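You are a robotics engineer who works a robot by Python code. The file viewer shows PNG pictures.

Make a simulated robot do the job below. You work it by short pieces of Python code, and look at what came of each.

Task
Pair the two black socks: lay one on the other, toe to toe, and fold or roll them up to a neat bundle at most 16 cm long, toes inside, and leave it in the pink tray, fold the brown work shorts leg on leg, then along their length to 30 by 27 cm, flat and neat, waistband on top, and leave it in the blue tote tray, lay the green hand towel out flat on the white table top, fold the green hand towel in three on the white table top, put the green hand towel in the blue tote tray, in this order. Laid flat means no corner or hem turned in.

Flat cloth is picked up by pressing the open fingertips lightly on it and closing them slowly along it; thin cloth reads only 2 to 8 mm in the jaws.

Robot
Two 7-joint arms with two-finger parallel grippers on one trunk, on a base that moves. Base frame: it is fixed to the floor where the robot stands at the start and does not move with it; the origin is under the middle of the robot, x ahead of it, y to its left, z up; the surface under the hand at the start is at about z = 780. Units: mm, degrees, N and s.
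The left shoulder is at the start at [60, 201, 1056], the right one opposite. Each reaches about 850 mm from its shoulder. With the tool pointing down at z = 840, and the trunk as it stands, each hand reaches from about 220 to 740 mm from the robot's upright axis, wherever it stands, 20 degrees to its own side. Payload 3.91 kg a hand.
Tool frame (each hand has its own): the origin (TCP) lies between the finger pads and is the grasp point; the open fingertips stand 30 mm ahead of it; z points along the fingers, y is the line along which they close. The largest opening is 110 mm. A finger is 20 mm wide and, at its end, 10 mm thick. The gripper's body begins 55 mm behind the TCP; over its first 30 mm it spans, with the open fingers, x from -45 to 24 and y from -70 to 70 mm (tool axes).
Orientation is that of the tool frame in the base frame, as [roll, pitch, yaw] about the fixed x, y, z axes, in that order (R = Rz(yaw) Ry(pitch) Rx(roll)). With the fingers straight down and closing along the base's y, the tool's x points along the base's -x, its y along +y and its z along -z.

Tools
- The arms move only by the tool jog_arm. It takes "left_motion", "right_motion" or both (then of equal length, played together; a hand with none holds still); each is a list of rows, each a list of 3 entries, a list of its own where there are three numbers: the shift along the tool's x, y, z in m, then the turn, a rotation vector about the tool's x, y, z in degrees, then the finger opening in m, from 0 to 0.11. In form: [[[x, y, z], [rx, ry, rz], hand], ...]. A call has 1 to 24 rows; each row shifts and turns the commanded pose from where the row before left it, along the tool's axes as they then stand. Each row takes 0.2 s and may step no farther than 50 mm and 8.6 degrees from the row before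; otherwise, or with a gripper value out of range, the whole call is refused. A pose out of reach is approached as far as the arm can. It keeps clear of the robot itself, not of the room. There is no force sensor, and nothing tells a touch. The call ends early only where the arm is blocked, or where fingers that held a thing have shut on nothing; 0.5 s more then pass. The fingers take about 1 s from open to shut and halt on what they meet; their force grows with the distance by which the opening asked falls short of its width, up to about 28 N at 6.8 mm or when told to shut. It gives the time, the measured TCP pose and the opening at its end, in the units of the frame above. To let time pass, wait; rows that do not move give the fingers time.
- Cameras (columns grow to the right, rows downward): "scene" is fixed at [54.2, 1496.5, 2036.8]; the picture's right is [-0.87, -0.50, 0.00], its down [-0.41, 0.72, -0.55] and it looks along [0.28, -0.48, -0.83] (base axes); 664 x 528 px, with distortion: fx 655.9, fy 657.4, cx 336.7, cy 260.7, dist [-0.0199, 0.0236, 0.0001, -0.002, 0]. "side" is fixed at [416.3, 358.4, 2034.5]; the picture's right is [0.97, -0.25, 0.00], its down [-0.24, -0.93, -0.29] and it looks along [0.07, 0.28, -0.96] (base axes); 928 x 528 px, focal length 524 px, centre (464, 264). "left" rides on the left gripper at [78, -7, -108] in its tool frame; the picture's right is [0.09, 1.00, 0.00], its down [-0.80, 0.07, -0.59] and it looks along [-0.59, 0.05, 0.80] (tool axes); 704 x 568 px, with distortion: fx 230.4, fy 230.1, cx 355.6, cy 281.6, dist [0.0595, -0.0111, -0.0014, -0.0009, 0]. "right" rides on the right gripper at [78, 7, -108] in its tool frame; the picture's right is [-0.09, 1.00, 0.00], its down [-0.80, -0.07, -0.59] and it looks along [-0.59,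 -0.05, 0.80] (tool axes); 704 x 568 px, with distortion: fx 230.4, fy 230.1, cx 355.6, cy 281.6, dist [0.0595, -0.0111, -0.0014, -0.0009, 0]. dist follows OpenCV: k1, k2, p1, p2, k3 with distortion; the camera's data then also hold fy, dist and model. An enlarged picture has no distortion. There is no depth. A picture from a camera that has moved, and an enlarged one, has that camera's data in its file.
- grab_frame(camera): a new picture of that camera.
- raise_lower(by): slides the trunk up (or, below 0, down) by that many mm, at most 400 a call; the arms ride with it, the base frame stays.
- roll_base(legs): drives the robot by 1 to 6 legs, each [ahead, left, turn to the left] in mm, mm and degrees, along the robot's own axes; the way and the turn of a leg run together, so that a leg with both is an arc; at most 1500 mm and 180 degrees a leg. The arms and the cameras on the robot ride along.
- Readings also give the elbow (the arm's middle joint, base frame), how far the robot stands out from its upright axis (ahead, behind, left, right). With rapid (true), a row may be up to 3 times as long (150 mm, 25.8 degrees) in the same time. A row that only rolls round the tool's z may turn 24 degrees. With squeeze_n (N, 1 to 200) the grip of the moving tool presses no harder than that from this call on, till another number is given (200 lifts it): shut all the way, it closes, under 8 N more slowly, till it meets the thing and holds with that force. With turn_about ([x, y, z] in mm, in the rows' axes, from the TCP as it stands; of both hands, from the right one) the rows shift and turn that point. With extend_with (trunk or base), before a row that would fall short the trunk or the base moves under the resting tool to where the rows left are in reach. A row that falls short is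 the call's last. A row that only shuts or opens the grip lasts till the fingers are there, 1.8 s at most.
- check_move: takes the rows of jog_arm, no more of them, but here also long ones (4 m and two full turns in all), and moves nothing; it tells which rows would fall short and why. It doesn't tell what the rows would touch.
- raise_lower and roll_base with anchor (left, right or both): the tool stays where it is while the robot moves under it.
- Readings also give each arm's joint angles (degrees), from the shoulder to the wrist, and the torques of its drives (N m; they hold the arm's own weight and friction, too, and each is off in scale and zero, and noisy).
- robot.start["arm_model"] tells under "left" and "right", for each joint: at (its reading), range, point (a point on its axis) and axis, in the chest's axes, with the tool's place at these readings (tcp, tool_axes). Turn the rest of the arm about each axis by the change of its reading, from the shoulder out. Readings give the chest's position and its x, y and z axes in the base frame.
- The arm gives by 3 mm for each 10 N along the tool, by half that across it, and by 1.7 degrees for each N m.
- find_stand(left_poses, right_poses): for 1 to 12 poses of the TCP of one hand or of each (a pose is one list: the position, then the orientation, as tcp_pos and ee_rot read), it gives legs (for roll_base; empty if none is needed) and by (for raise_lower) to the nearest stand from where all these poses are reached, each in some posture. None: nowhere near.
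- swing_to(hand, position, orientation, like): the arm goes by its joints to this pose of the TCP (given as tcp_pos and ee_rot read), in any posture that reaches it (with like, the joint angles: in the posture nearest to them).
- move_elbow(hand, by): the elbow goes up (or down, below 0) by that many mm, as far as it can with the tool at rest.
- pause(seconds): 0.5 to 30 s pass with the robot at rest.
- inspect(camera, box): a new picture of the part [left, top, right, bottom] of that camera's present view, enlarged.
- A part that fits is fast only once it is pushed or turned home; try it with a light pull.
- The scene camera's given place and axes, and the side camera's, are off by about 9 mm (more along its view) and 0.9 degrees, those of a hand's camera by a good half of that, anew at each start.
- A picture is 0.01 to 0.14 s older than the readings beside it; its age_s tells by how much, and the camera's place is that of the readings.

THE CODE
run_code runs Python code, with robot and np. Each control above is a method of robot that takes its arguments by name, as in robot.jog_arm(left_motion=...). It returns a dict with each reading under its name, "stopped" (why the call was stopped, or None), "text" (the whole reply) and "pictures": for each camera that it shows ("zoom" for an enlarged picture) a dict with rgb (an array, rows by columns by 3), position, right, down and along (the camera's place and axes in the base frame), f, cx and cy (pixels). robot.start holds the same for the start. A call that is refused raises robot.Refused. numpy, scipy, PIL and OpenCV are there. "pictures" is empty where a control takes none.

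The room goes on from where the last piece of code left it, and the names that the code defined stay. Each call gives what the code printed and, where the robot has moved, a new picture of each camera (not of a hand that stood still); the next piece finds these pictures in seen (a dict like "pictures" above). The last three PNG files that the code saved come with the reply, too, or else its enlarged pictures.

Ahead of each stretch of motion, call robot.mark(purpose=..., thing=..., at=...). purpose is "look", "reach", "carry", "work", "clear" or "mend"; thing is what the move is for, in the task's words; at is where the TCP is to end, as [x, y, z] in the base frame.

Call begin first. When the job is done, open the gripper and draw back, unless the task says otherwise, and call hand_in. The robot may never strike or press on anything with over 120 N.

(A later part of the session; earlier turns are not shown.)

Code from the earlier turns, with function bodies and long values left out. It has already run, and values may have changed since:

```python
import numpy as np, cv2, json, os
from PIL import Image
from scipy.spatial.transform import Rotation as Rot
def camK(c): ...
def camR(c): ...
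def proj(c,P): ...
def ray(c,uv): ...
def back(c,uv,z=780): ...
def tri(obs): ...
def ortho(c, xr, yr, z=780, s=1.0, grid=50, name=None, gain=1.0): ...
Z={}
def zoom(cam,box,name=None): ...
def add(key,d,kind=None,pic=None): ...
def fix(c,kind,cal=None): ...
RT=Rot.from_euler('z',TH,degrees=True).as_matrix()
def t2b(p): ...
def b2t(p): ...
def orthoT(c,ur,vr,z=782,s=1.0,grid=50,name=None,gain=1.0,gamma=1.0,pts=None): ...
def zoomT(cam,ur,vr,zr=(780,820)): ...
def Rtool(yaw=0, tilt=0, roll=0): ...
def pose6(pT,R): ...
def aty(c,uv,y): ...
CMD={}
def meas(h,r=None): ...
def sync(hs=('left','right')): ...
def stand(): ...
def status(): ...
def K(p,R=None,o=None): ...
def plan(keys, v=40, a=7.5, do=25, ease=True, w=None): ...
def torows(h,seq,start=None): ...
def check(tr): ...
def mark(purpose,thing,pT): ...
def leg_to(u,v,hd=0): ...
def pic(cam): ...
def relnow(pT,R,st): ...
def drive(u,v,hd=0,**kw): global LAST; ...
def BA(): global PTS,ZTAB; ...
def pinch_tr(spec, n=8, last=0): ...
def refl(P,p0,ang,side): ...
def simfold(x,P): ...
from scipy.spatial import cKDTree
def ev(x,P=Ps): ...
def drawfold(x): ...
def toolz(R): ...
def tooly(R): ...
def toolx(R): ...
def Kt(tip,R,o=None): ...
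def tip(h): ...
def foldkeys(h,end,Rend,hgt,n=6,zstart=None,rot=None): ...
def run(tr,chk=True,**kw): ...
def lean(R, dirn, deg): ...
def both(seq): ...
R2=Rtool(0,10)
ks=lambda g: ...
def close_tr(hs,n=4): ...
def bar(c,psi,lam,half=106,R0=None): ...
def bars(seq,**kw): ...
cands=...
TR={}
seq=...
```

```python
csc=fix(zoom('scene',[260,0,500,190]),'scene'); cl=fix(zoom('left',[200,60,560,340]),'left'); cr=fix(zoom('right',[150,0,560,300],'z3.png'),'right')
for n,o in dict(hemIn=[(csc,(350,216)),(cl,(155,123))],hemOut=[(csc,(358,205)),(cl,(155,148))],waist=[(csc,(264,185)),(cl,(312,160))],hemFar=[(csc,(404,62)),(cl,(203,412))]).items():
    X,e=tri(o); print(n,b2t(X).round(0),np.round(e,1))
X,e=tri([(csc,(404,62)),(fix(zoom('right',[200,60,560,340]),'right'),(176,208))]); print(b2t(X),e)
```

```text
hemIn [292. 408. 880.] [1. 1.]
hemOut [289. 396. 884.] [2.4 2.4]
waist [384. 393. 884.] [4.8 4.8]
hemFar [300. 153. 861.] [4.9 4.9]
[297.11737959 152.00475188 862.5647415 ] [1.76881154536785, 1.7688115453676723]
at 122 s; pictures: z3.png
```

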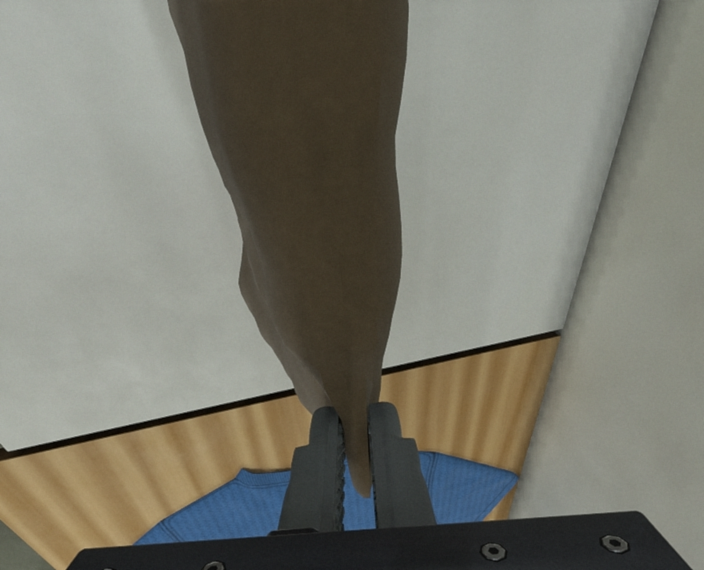

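```python
mark('carry','brown work shorts',[328,1232,1129])
drive(-302,1122); status()
csc=fix(zoom('scene',[200,170,440,440],'z1.png'),'scene'); cs=fix(zoom('side',[300,50,540,290],'z2.png'),'side'); cl=fix(zoom('left',[200,60,560,340],'z3.png'),'left')
```

```text
left T [ 328.9 1237.7 1128.4] err [0. 0. 0.] ang 0.0 open 5.9 q [-13  42   5  51 -17  77 -74] tq [-4.96, -17.02, 0.42, -7.12, -0.12, -0.45, -0.06]
right T [ 330.3 1024.9 1128.5] err [0. 0. 0.] ang 0.0 open 9.7 q [-43  58 -60  44  17  83  94] tq [-5.96, -14.27, -2.86, -7.05, -0.28, -0.23, 0.05]
stand [-300.3 1126.4] -0.5 chest z 1055.5 t 126.8 stopped None
at 128 s; pictures: scene, right, left, side, z1.png, z2.png, z3.png
```

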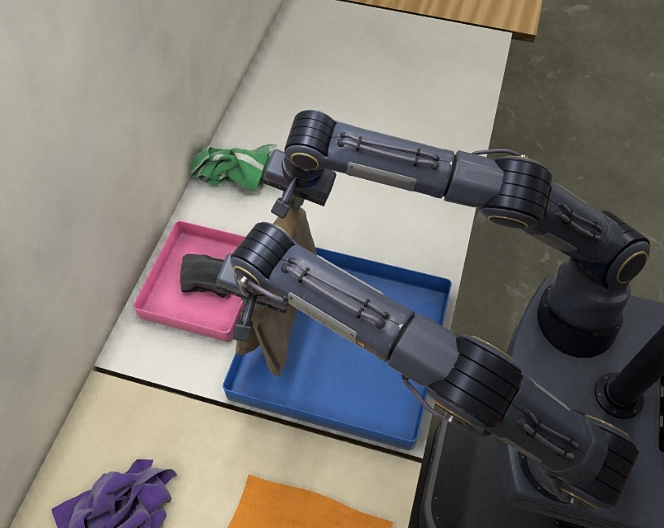

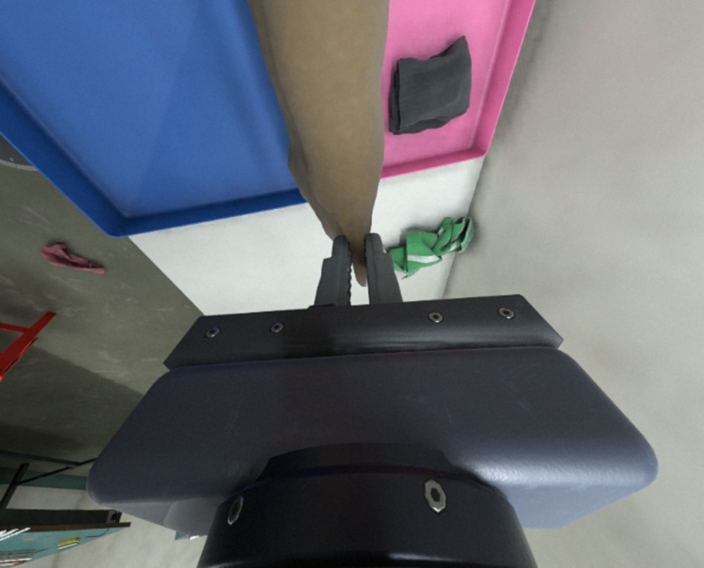

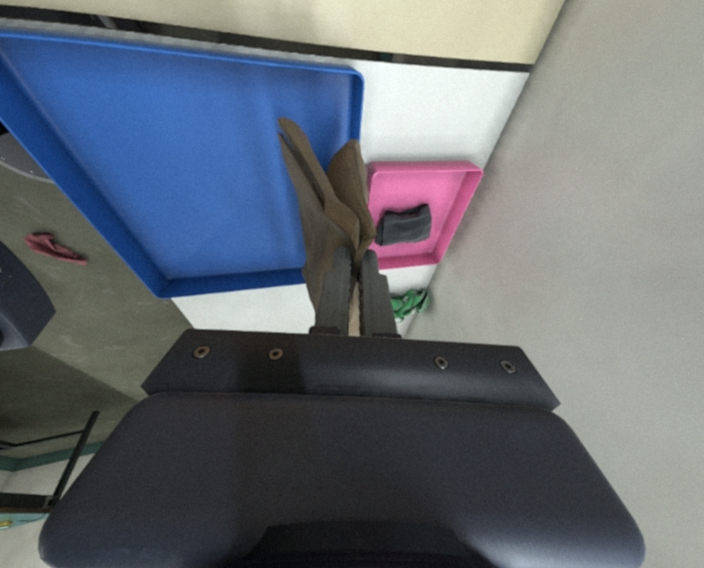

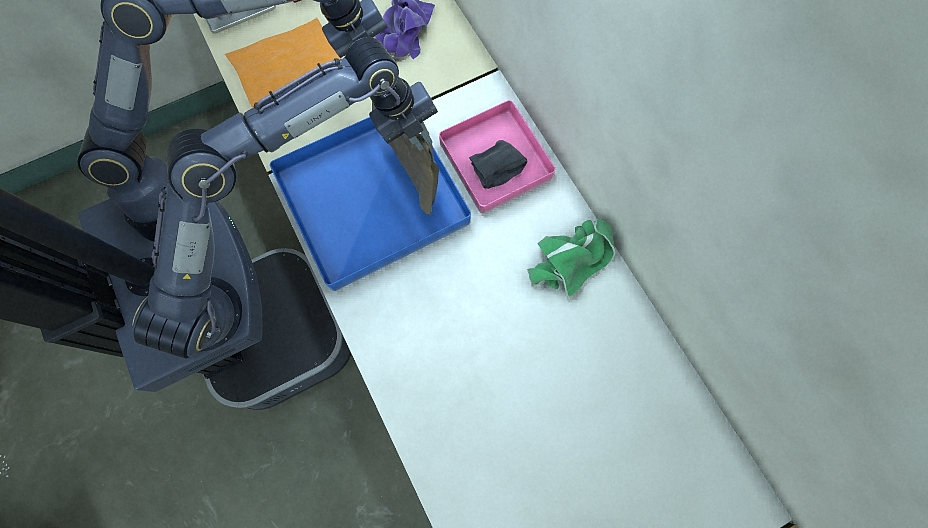

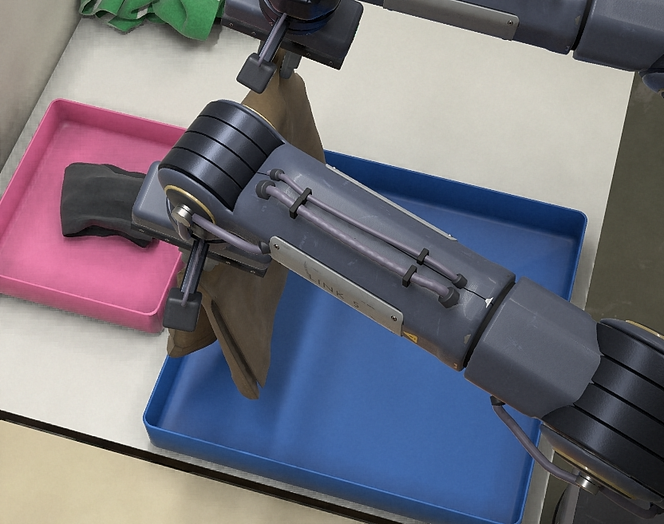

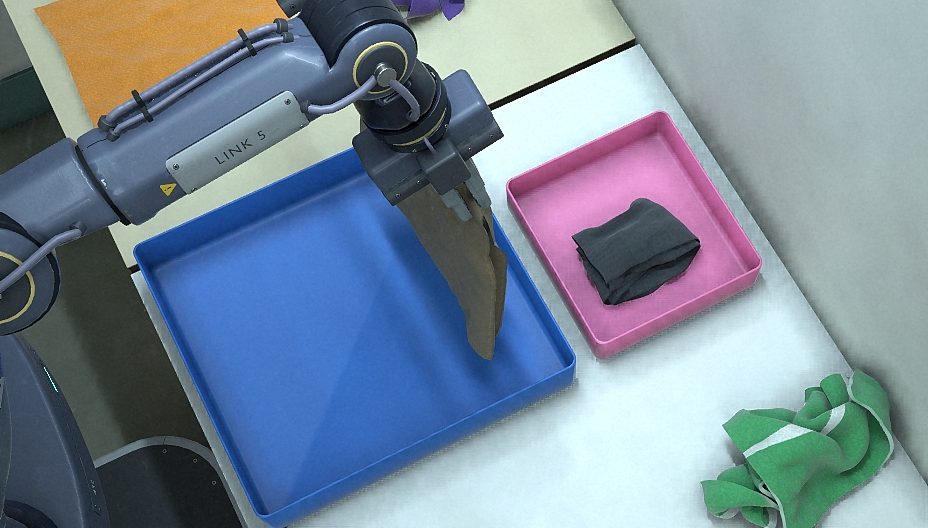

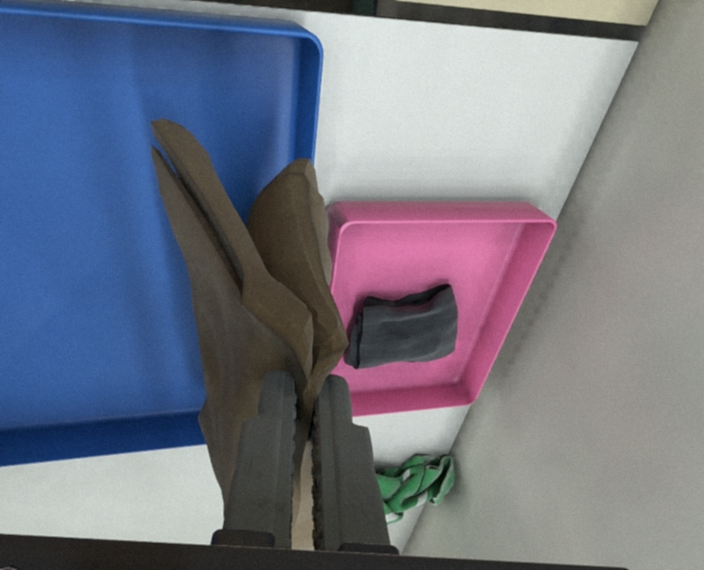

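```python
VC=1126
seq=[([336,VC,1065],-90,16),([345,VC,1040],-90,19),([372,VC,1029],-90,22),([340,VC,1018],-90,23),([292,VC,999],-90,24),([262,VC,974],-90,25)]
mark('carry','brown work shorts',[68,1232,826])
run(plan(bars(seq),v=[25,20,16,18,22,22],a=6)); status()
csc=fix(zoom('scene',[200,200,460,450],'z1.png'),'scene'); cs=fix(zoom('side',[280,70,520,300],'z2.png'),'side'); cl=fix(zoom('left',[200,60,560,340],'z3.png'),'left')
```

```text
left T [ 249.1 1237.2 1000.6] err [-0.4 -0.  -0.2] ang 0.3 open 5.9 q [-13  30   0  98 -25  32 -64] tq [-4.22, -12.39, 1.17, -6.72, -0.12, -0.56, -0.01]
right T [ 249.3 1025.5 1000.4] err [-0.2  0.3 -0.4] ang 0.2 open 9.7 q [-62  54 -63  94  17  38  96] tq [-3.6, -10.97, -3.86, -5.64, -0.14, -0.45, -0.05]
stand [-300.3 1126.4] -0.5 chest z 1055.5 t 131.2 stopped None
at 132 s; pictures: scene, right, left, side, z1.png, z2.png, z3.png
```

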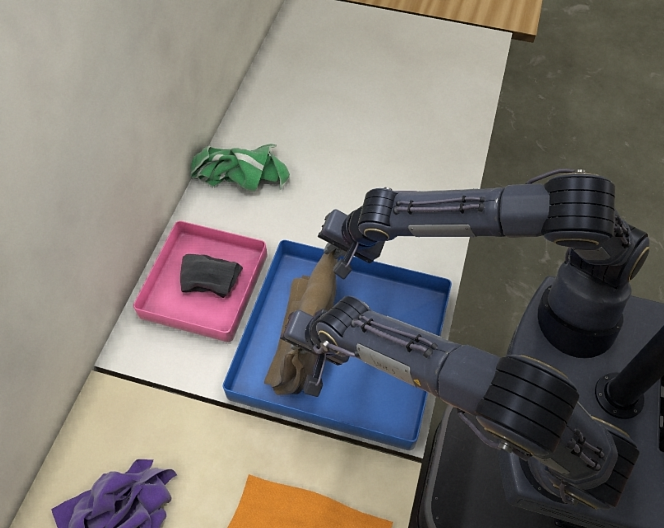

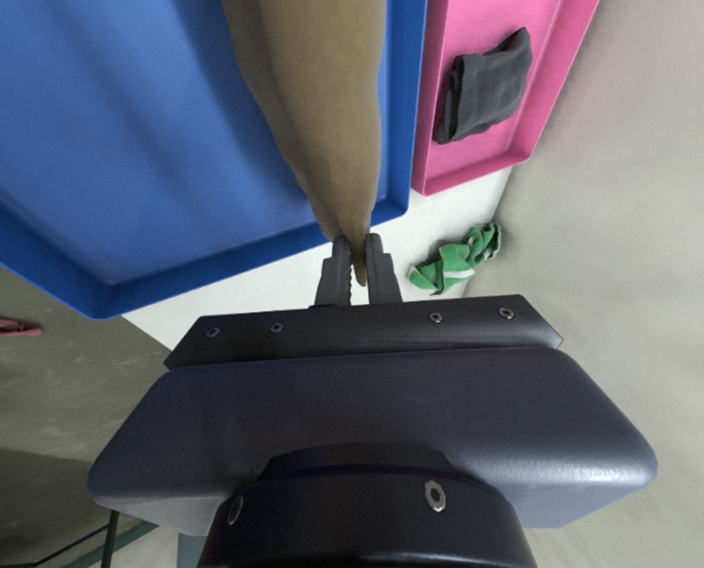

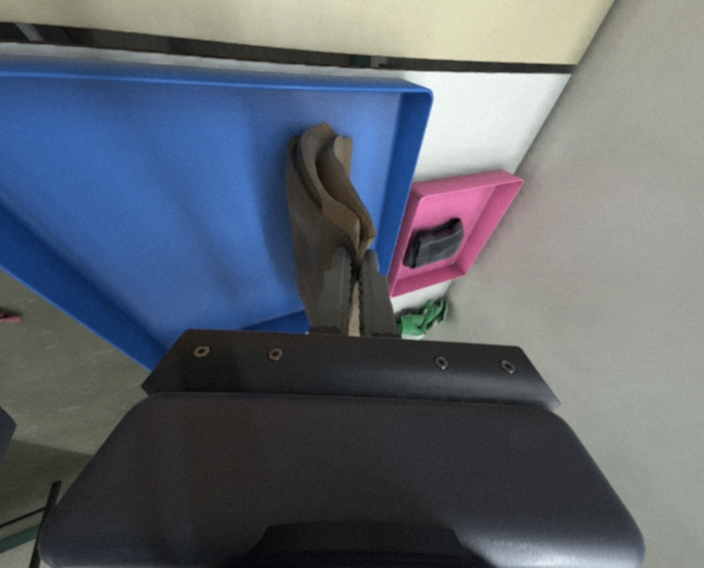

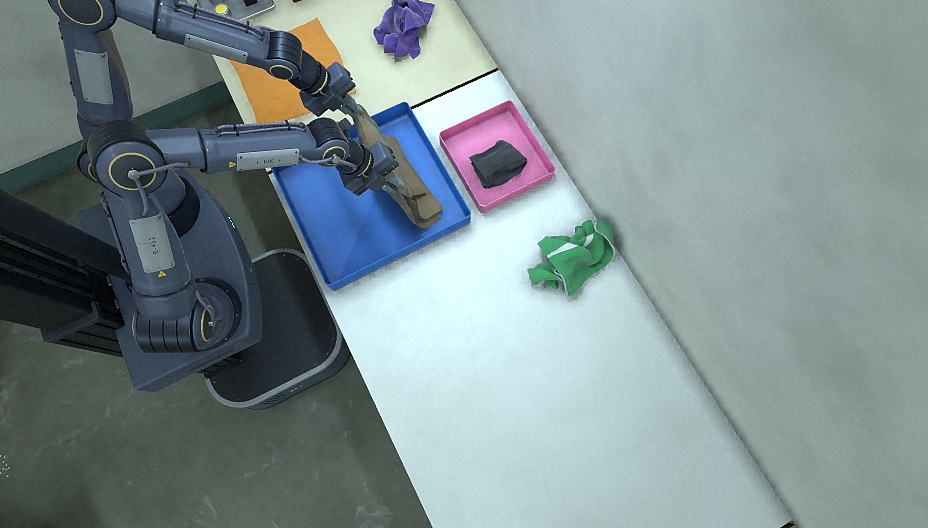

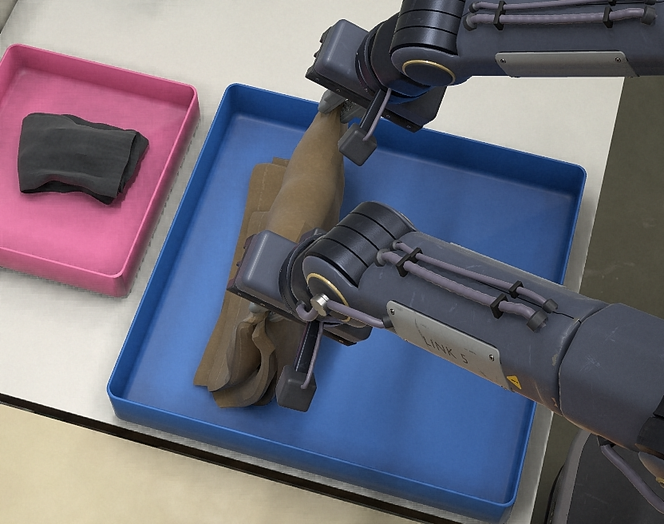

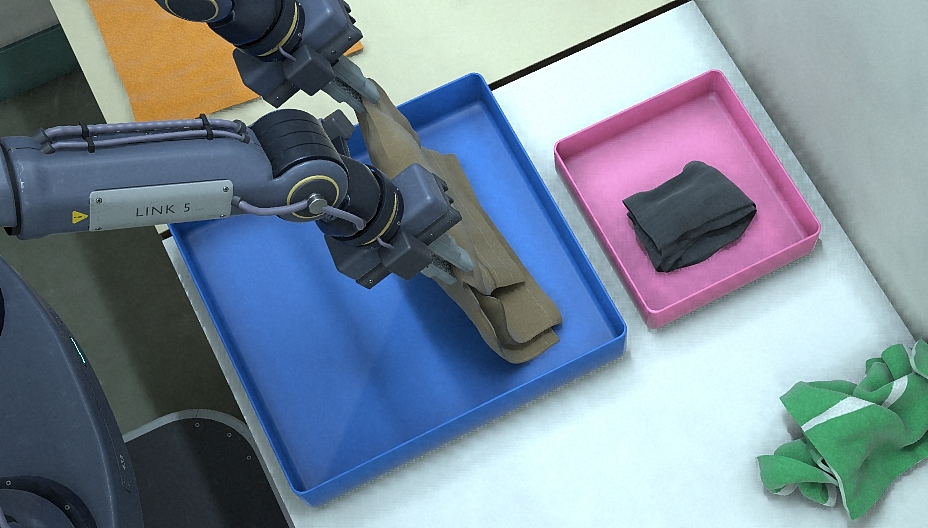

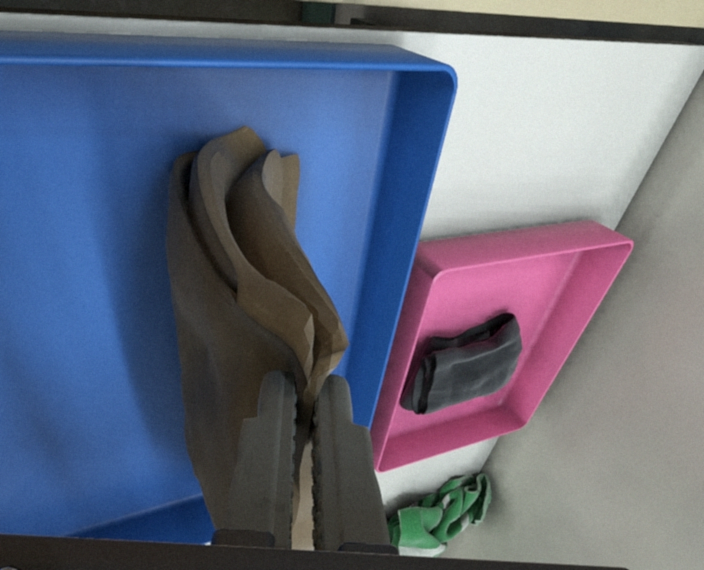

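```python
seq=[([175,VC,892],-90,27),([110,VC,825],-90,29),([88,VC,801],-90,30)]
run(plan(bars(seq),v=[28,26,14],a=6)); status()
csc=fix(zoom('scene',[200,200,460,450],'z1.png'),'scene'); cs=fix(zoom('side',[260,80,500,300],'z2.png'),'side'); cl=fix(zoom('left',[200,60,560,340],'z3.png'),'left')
```

```text
left T [  73.2 1236.7  827.6] err [-0.  -0.5  1. ] ang 0.3 open 6.3 q [-43  53 -37 140 -17 -33 -57] tq [-2.65, -9.01, -1.9, 0.78, -0.1, -0.19, -0.02]
right T [  73.3 1025.4  826.1] err [ 0.1  0.2 -0.5] ang 0.1 open 9.7 q [-66  63 -41 133  29 -13 104] tq [-2.4, -9.9, -2.68, -1.25, 0.22, -0.19, -0.06]
stand [-300.3 1126.5] -0.5 chest z 1055.6 t 134.8 stopped None
at 135 s; pictures: scene, right, left, side, z1.png, z2.png, z3.png
```

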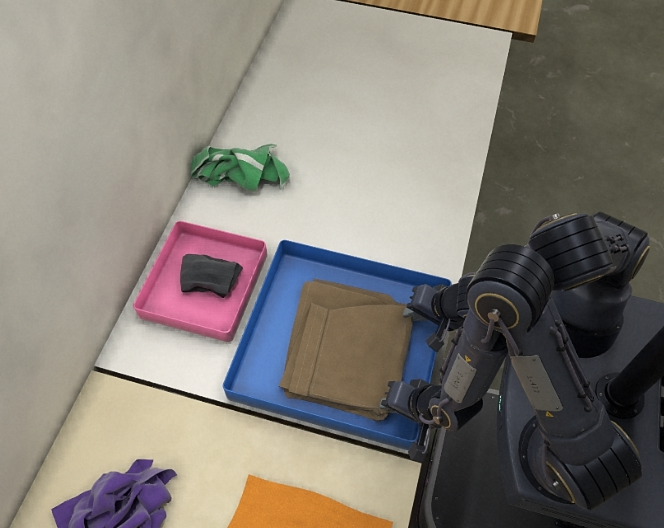

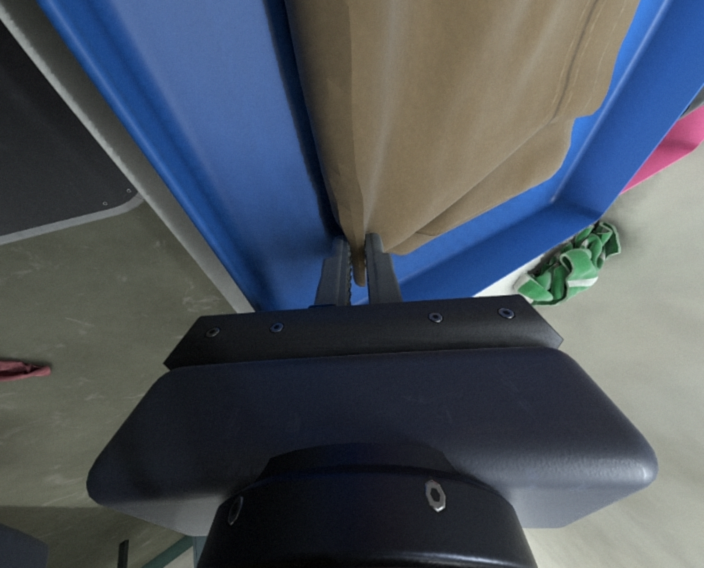

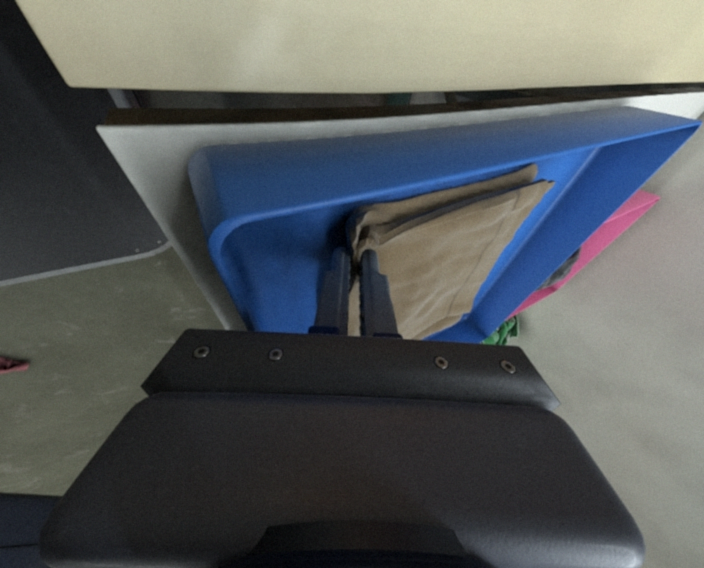

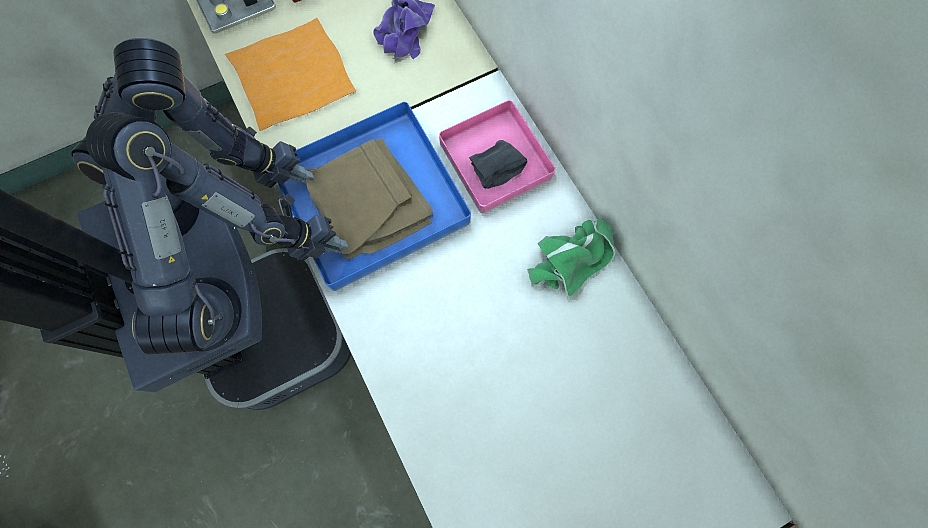

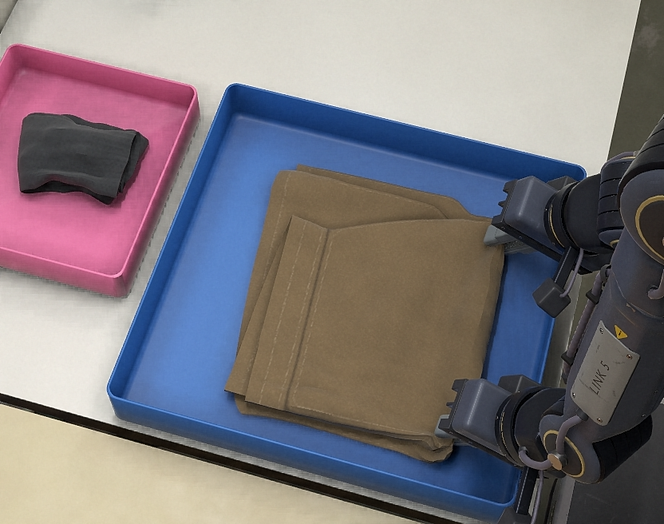

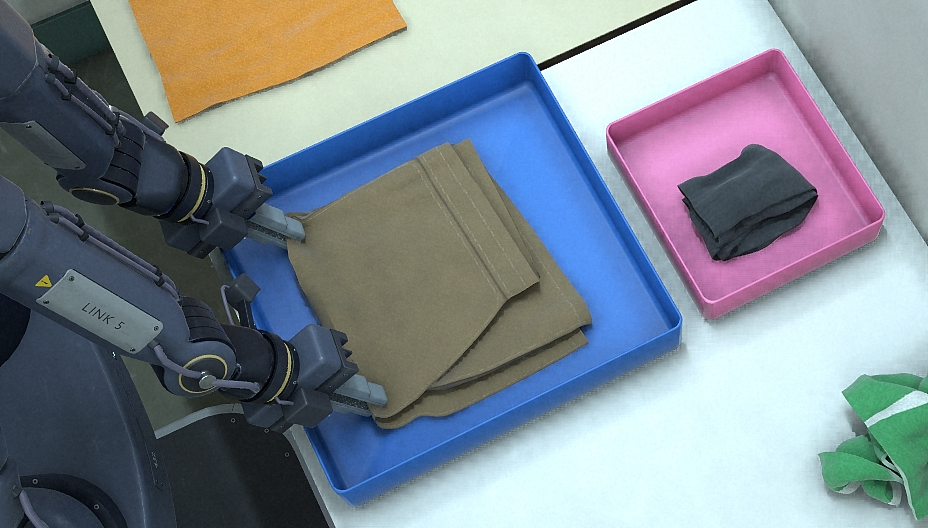

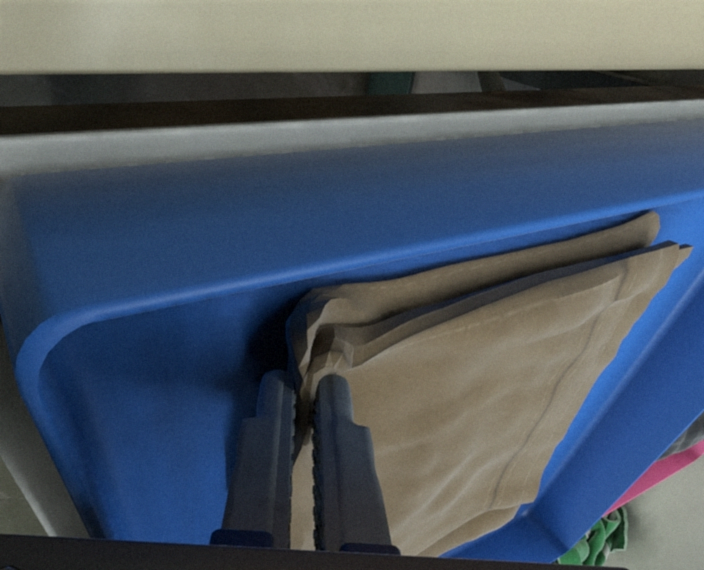

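```python
mark('clear','brown work shorts',[110,1200,940])
KS={}
for h,dv in(('left',-25),('right',-40)):
    R=CMD[h][1]; y=tooly(R); y=y if y[2]>0 else -y
    t1=tip(h)+y*9+[0,0,1]
    Ra=lean(R,[-1,0],12); Rb_=lean(R,[-1,0],22)
    Rc=Rot.from_euler('z',25,degrees=True).as_matrix()@lean(R,[-1,0],24)
    KS[h]=[Kt(t1,R,28),Kt(t1+[-19,0,14],Ra),Kt(t1+[-18,0,55],Rb_),Kt(t1+[15,dv,115],Rc,45)]
run(plan(KS,v=[6,12,25,35],do=14,a=7)); status()
csc=fix(zoom('scene',[200,200,460,450],'z1.png'),'scene'); cs=fix(zoom('side',[260,80,500,300],'z2.png'),'side')
a=orthoT(csc,(0,420),(920,1320),s=2,z=797,grid=20); b=orthoT(cs,(0,420),(920,1320),s=2,z=797,grid=20)
Image.fromarray(np.hstack([a,b])).save('o1.png')
```

```text
left T [ 105.7 1209.8  951.1] err [-0.1 -0.6  0.2] ang 0.3 open 45.8 q [-30  25 -11 118 -20  34 -31] tq [-3.16, -8.51, 0.12, -4.97, -0.05, -0.34, 0.02]
right T [106.  983.4 950.7] err [ 0.2 -0.  -0.2] ang 0.2 open 46.0 q [-64  38 -57 118   5  36  74] tq [-2.86, -5.74, -1.72, -5.22, 0.08, -0.21, -0.02]
stand [-300.3 1126.5] -0.5 chest z 1055.5 t 137.8 stopped None
at 138 s; pictures: scene, right, left, side, z1.png, z2.png, o1.png
```

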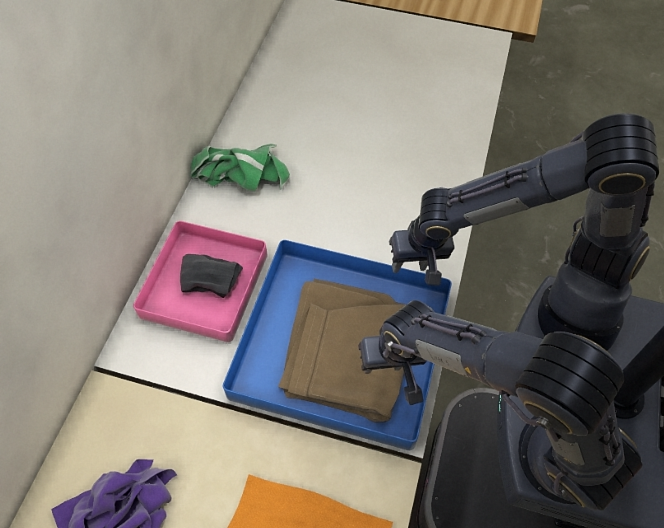

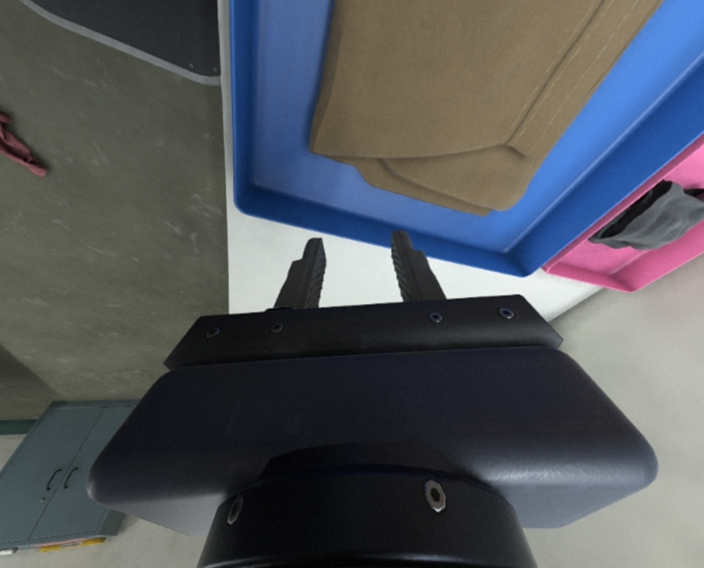

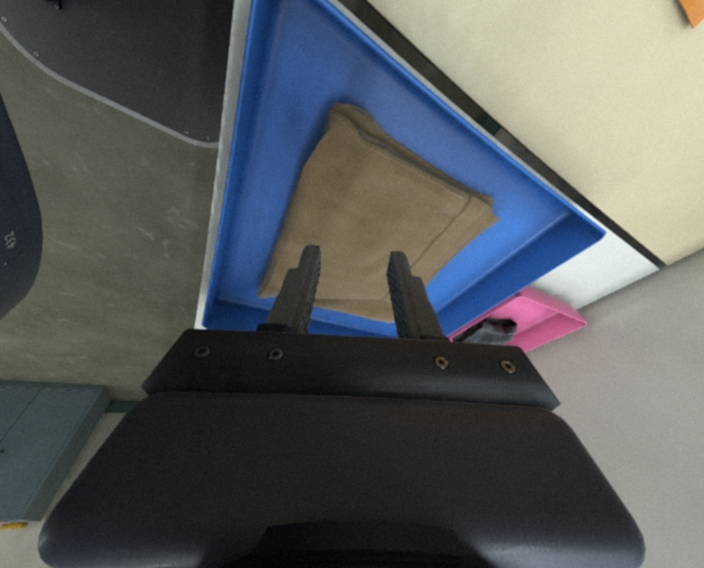

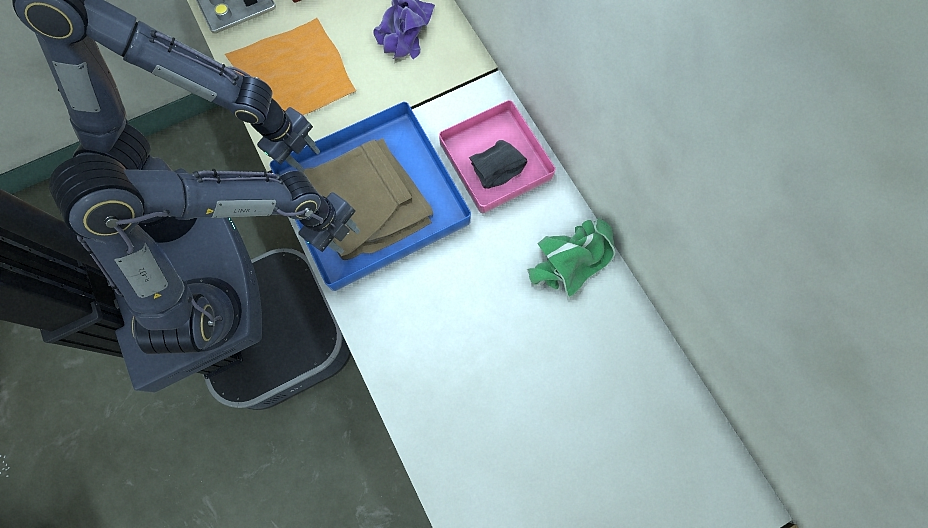

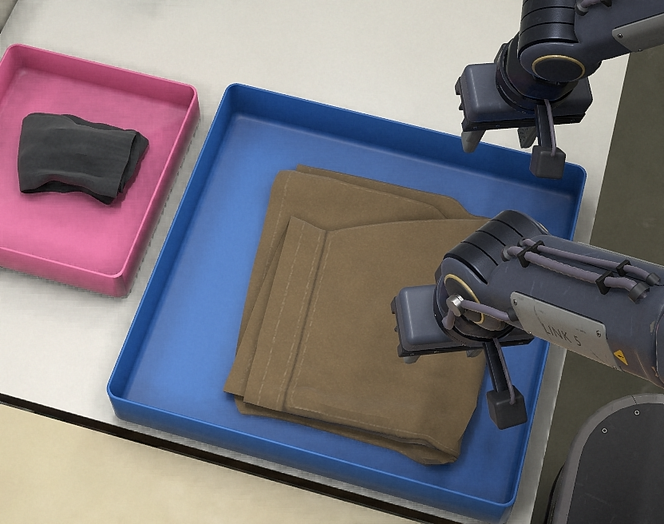

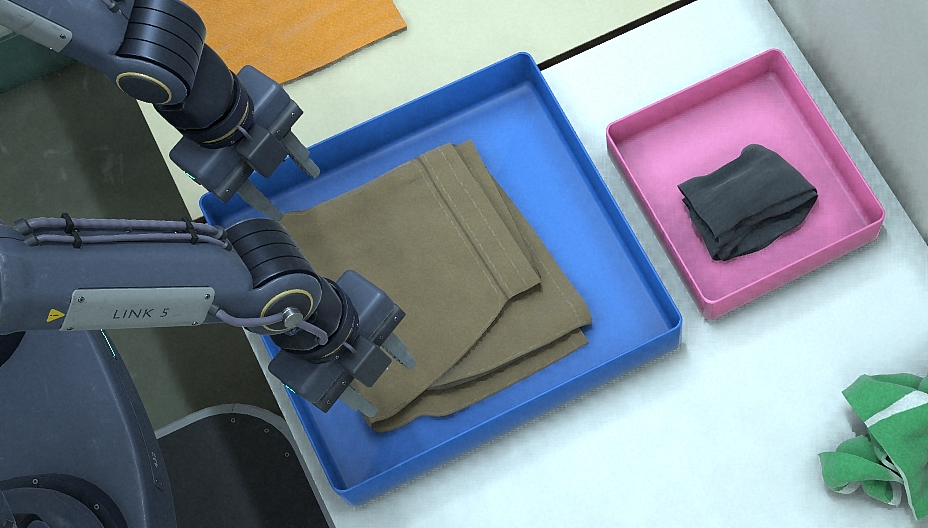

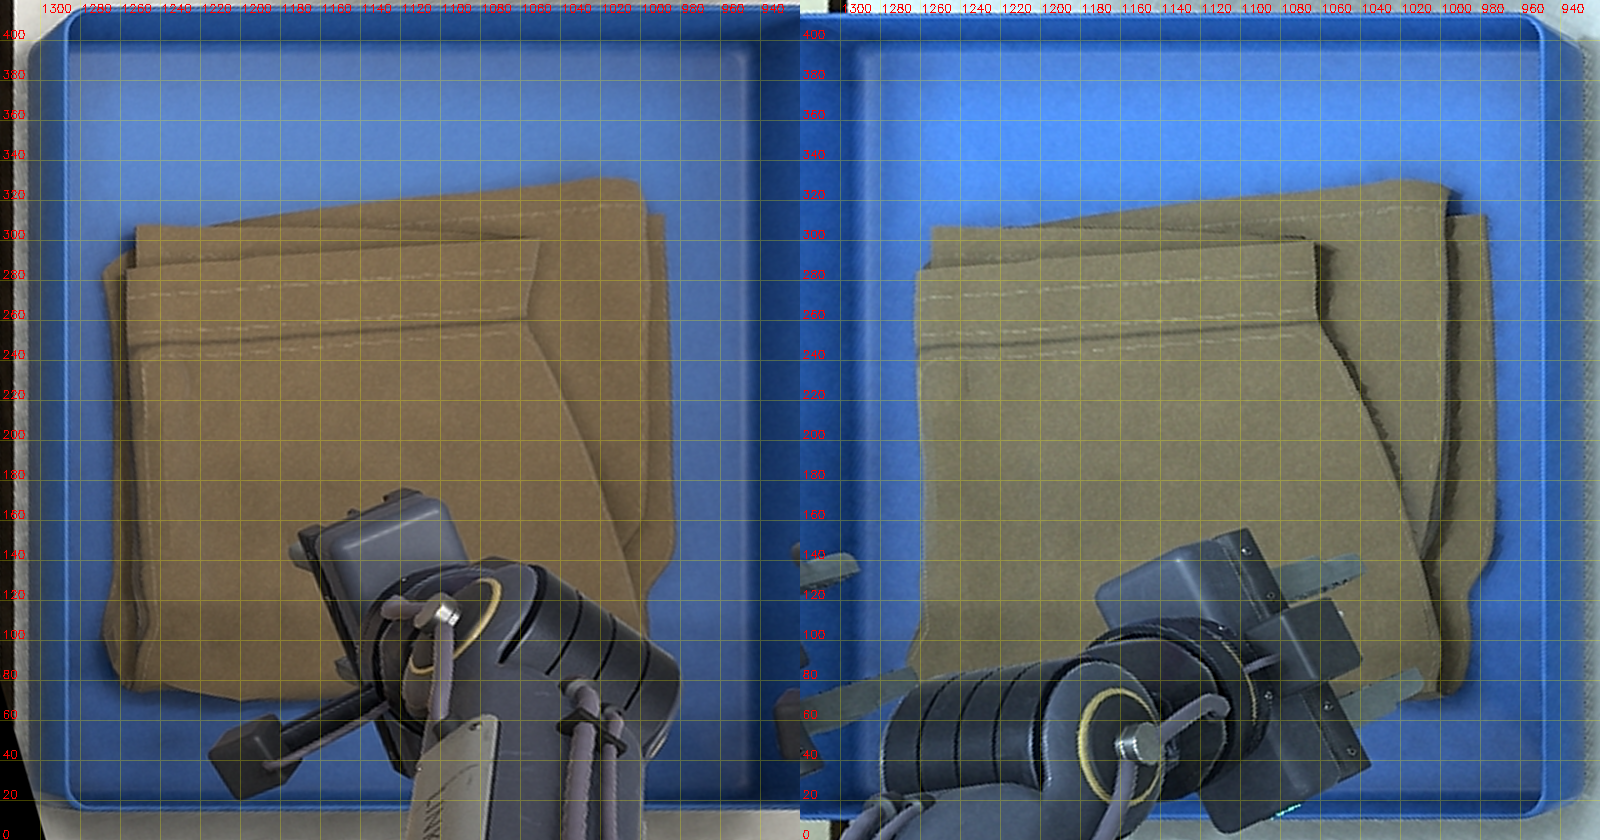

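```python
TS=fix(zoom('side',[505,212,635,305],'z1.png'),'side'); TC=fix(zoom('scene',[182,125,298,210],'z2.png'),'scene'); TR_=fix(zoom('right',[400,150,704,400]),'right')
cs2=fix(zoom('side',[455,125,545,200]),'side')
orthoT(cs2,(440,660),(960,1160),s=3,z=800,grid=20,gamma=0.6,name='o1.png');
```

```text
at 138 s; pictures: z1.png, z2.png, o1.png
```

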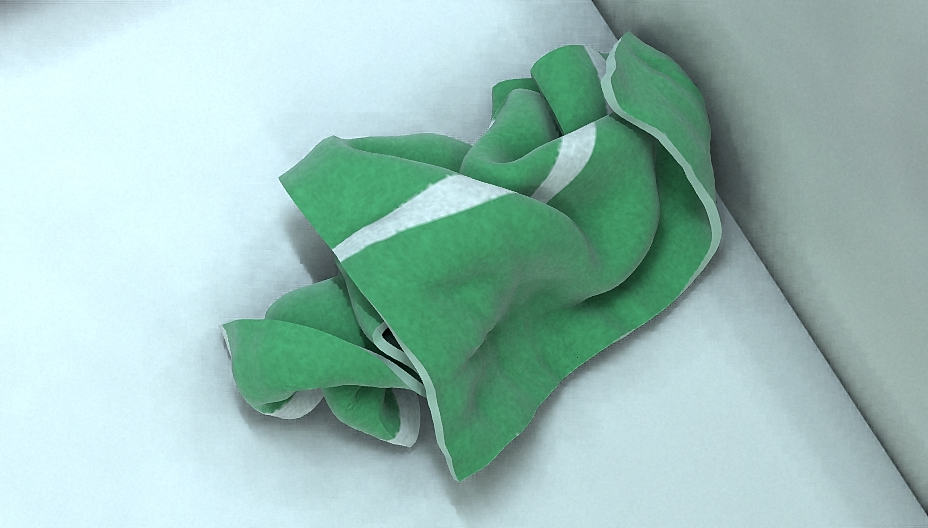

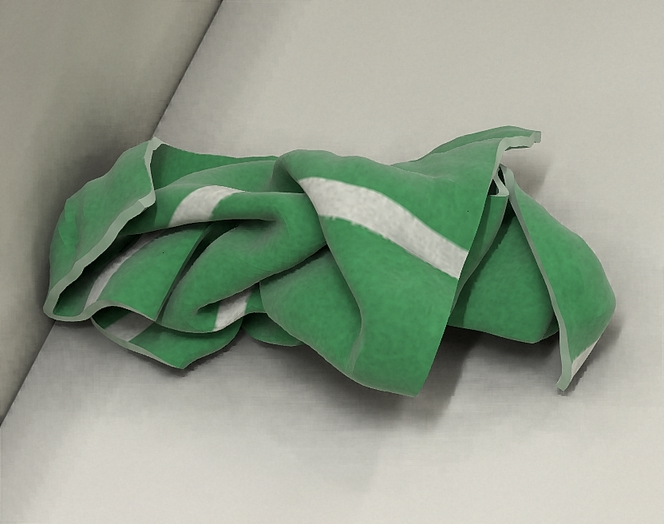

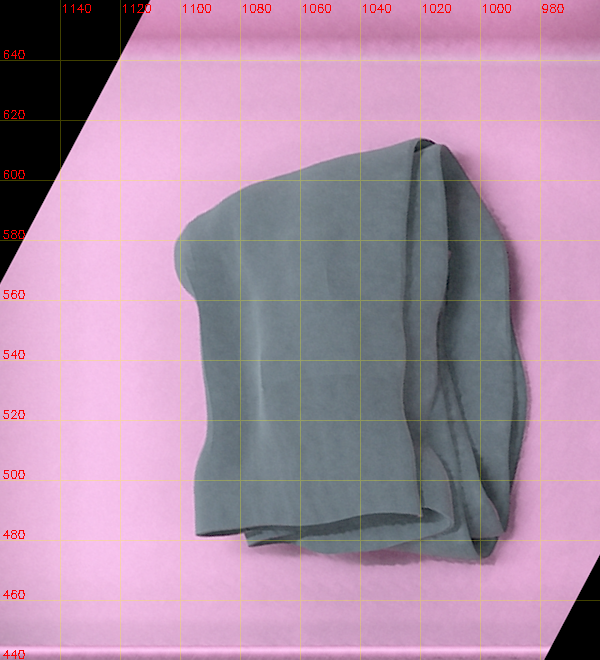

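```python
l4=fix(Z['l4'],'left')
for n,o in dict(C1=[(TS,(459,481)),(TC,(540,135))],stripeA=[(TS,(341,262)),(TC,(468,252)),(l4,(317,272))],stripeB=[(TS,(333,249)),(TC,(459,279)),(l4,(329,243))],
   fold=[(TS,(280,178)),(TC,(415,396)),(l4,(425,98))],lobe=[(TS,(222,325)),(TC,(560,390)),(l4,(165,98))],wall=[(TS,(628,33)),(TC,(47,313)),(l4,(645,375))],
   e2=[(TS,(719,232)),(TC,(153,141))],e1=[(TS,(425,378)),(TC,(498,172))]).items():
    X,e=tri(o); print(n,b2t(X).round(0),np.round(e,1))
import glob; print(sorted(glob.glob('*'))[-30:])
```

```text
C1 [515. 648. 811.] [0.1 0.1]
stripeA [511. 748. 845.] [0.1 0.2 0.3]
stripeB [513. 756. 836.] [0.3 0.2 0.1]
fold [518. 801. 809.] [1.  0.6 0.6]
lobe [469. 760. 781.] [0.6 1.2 0.7]
wall [693. 791. 799.] [1.  3.7 3.7]
e2 [679. 692. 801.] [2.8 2.8]
e1 [519. 690. 831.] [0.6 0.6]
['now.json', 'o1.png', 'o2.png', 'o3.png', 'pics', 'printed.txt', 'z1.png', 'z2.png', 'z3.png']
at 138 s; pictures: none, as the robot has not moved
```

```python
def curve3(c1,pts1,c2,pts2,zr=(778,880)):
    P2=np.array(pts2,float); t=np.linspace(0,len(P2)-1,600); C=np.c_[np.interp(t,range(len(P2)),P2[:,0]),np.interp(t,range(len(P2)),P2[:,1])]
    T=cKDTree(C); out=[]
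    for uv in pts1:
        zs=np.arange(zr[0],zr[1],0.5); X=np.array([back(c1,uv,z) for z in zs]); d=T.query(proj(c2,X))[0]; i=d.argmin(); out.append(np.r_[b2t(X[i]),d[i]])
    return np.array(out)
print(curve3(TS,[(465,478),(482,466),(500,452),(530,422),(548,392)],TC,[(540,130),(505,127),(455,138),(420,158),(390,167)]).round(1))
print(curve3(TS,[(452,465),(445,445),(437,415),(425,378),(400,345)],TC,[(540,138),(520,140),(502,145),(497,172),(480,215),(468,252)]).round(1))
```

```text
[[5.175e+02 6.479e+02 8.130e+02 2.000e-01]
 [5.267e+02 6.491e+02 8.125e+02 2.000e-01]
 [5.374e+02 6.510e+02 8.100e+02 1.000e-01]
 [5.586e+02 6.574e+02 8.005e+02 3.000e-01]
 [5.750e+02 6.661e+02 7.930e+02 1.000e-01]]
[[5.148e+02 6.550e+02 8.155e+02 2.000e-01]
 [5.143e+02 6.628e+02 8.235e+02 1.000e-01]
 [5.149e+02 6.740e+02 8.340e+02 0.000e+00]
 [5.150e+02 6.880e+02 8.465e+02 1.000e-01]
 [5.124e+02 7.047e+02 8.490e+02 0.000e+00]]
at 138 s; pictures: none, as the robot has not moved
```

```python
def Rzx(z,x):
    z=np.array(z,float); z/=np.linalg.norm(z); x=np.array(x,float); x-=z*(x@z); x/=np.linalg.norm(x)
    return RT@np.c_[x,np.cross(z,x),z]
C1=np.array([514.5,647.5,812]); E2=np.array([1,0.13,-0.08]); E2/=np.linalg.norm(E2); E1=np.array([0,0.75,0.66])
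zg=np.array([np.cos(np.radians(33))*np.cos(np.radians(6)),np.cos(np.radians(33))*np.sin(np.radians(6)),-np.sin(np.radians(33))])
nrm=np.cross(E2,E1); nrm/=np.linalg.norm(nrm)
xg=np.cross(nrm,zg); xg*=np.sign(xg@E1)
RG=Rzx(zg,xg); tG=C1+23*E2+14*E1
print(tG,toolx(RG),tooly(RG),toolz(RG))
mark('reach','green hand towel',tG-30*zg)
drive(-255,570)
tr=plan({'right':[Kt([330,590,915],Rzx(zg+[0,0,-0.5],xg),40),Kt(tG-75*zg+[0,0,-8],RG,36)],'left':[K([140,800,975],Rtool(-60,8)),K([150,900,990],Rtool(-50,10))]},v=[42,30],a=8)
run(tr); status()
cr=fix(zoom('right',[230,100,490,310],'z1.png'),'right'); zoom('side',[470,200,640,330],'z2.png')
p=t2b(C1); print('C1 in zoom',proj(cr,p),proj(cr,t2b(tG)))
```

```text
[537.23664332 660.95576363 819.42106853] [0.30951152 0.74288478 0.59356957] [ 0.45663929 -0.66365433  0.59248923] [ 0.83407624  0.08766495 -0.54463904]
left T [149.8 900.5 989.8] err [-0.2  0.5 -0.2] ang 0.2 open 45.8 q [ -8   9 -23 113 -19  45 -54] tq [-2.54, -6.38, 0.73, -5.84, -0.01, -0.3, 0.09]
right T [450.3 651.1 870. ] err [ 0.7 -0.7  1.4] ang 0.3 open 37.0 q [-49  86 -47  66  54  -4 122] tq [-5.26, -17.53, -3.62, -4.77, -0.02, -0.79, -0.06]
stand [-257.7  571.4] 0.3 chest z 1055.5 t 145.4 stopped None
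C1 in zoom [341.65064931 366.69723753] [353.66615328 286.69974092]
at 145 s; pictures: scene, right, left, side, z1.png, z2.png
```

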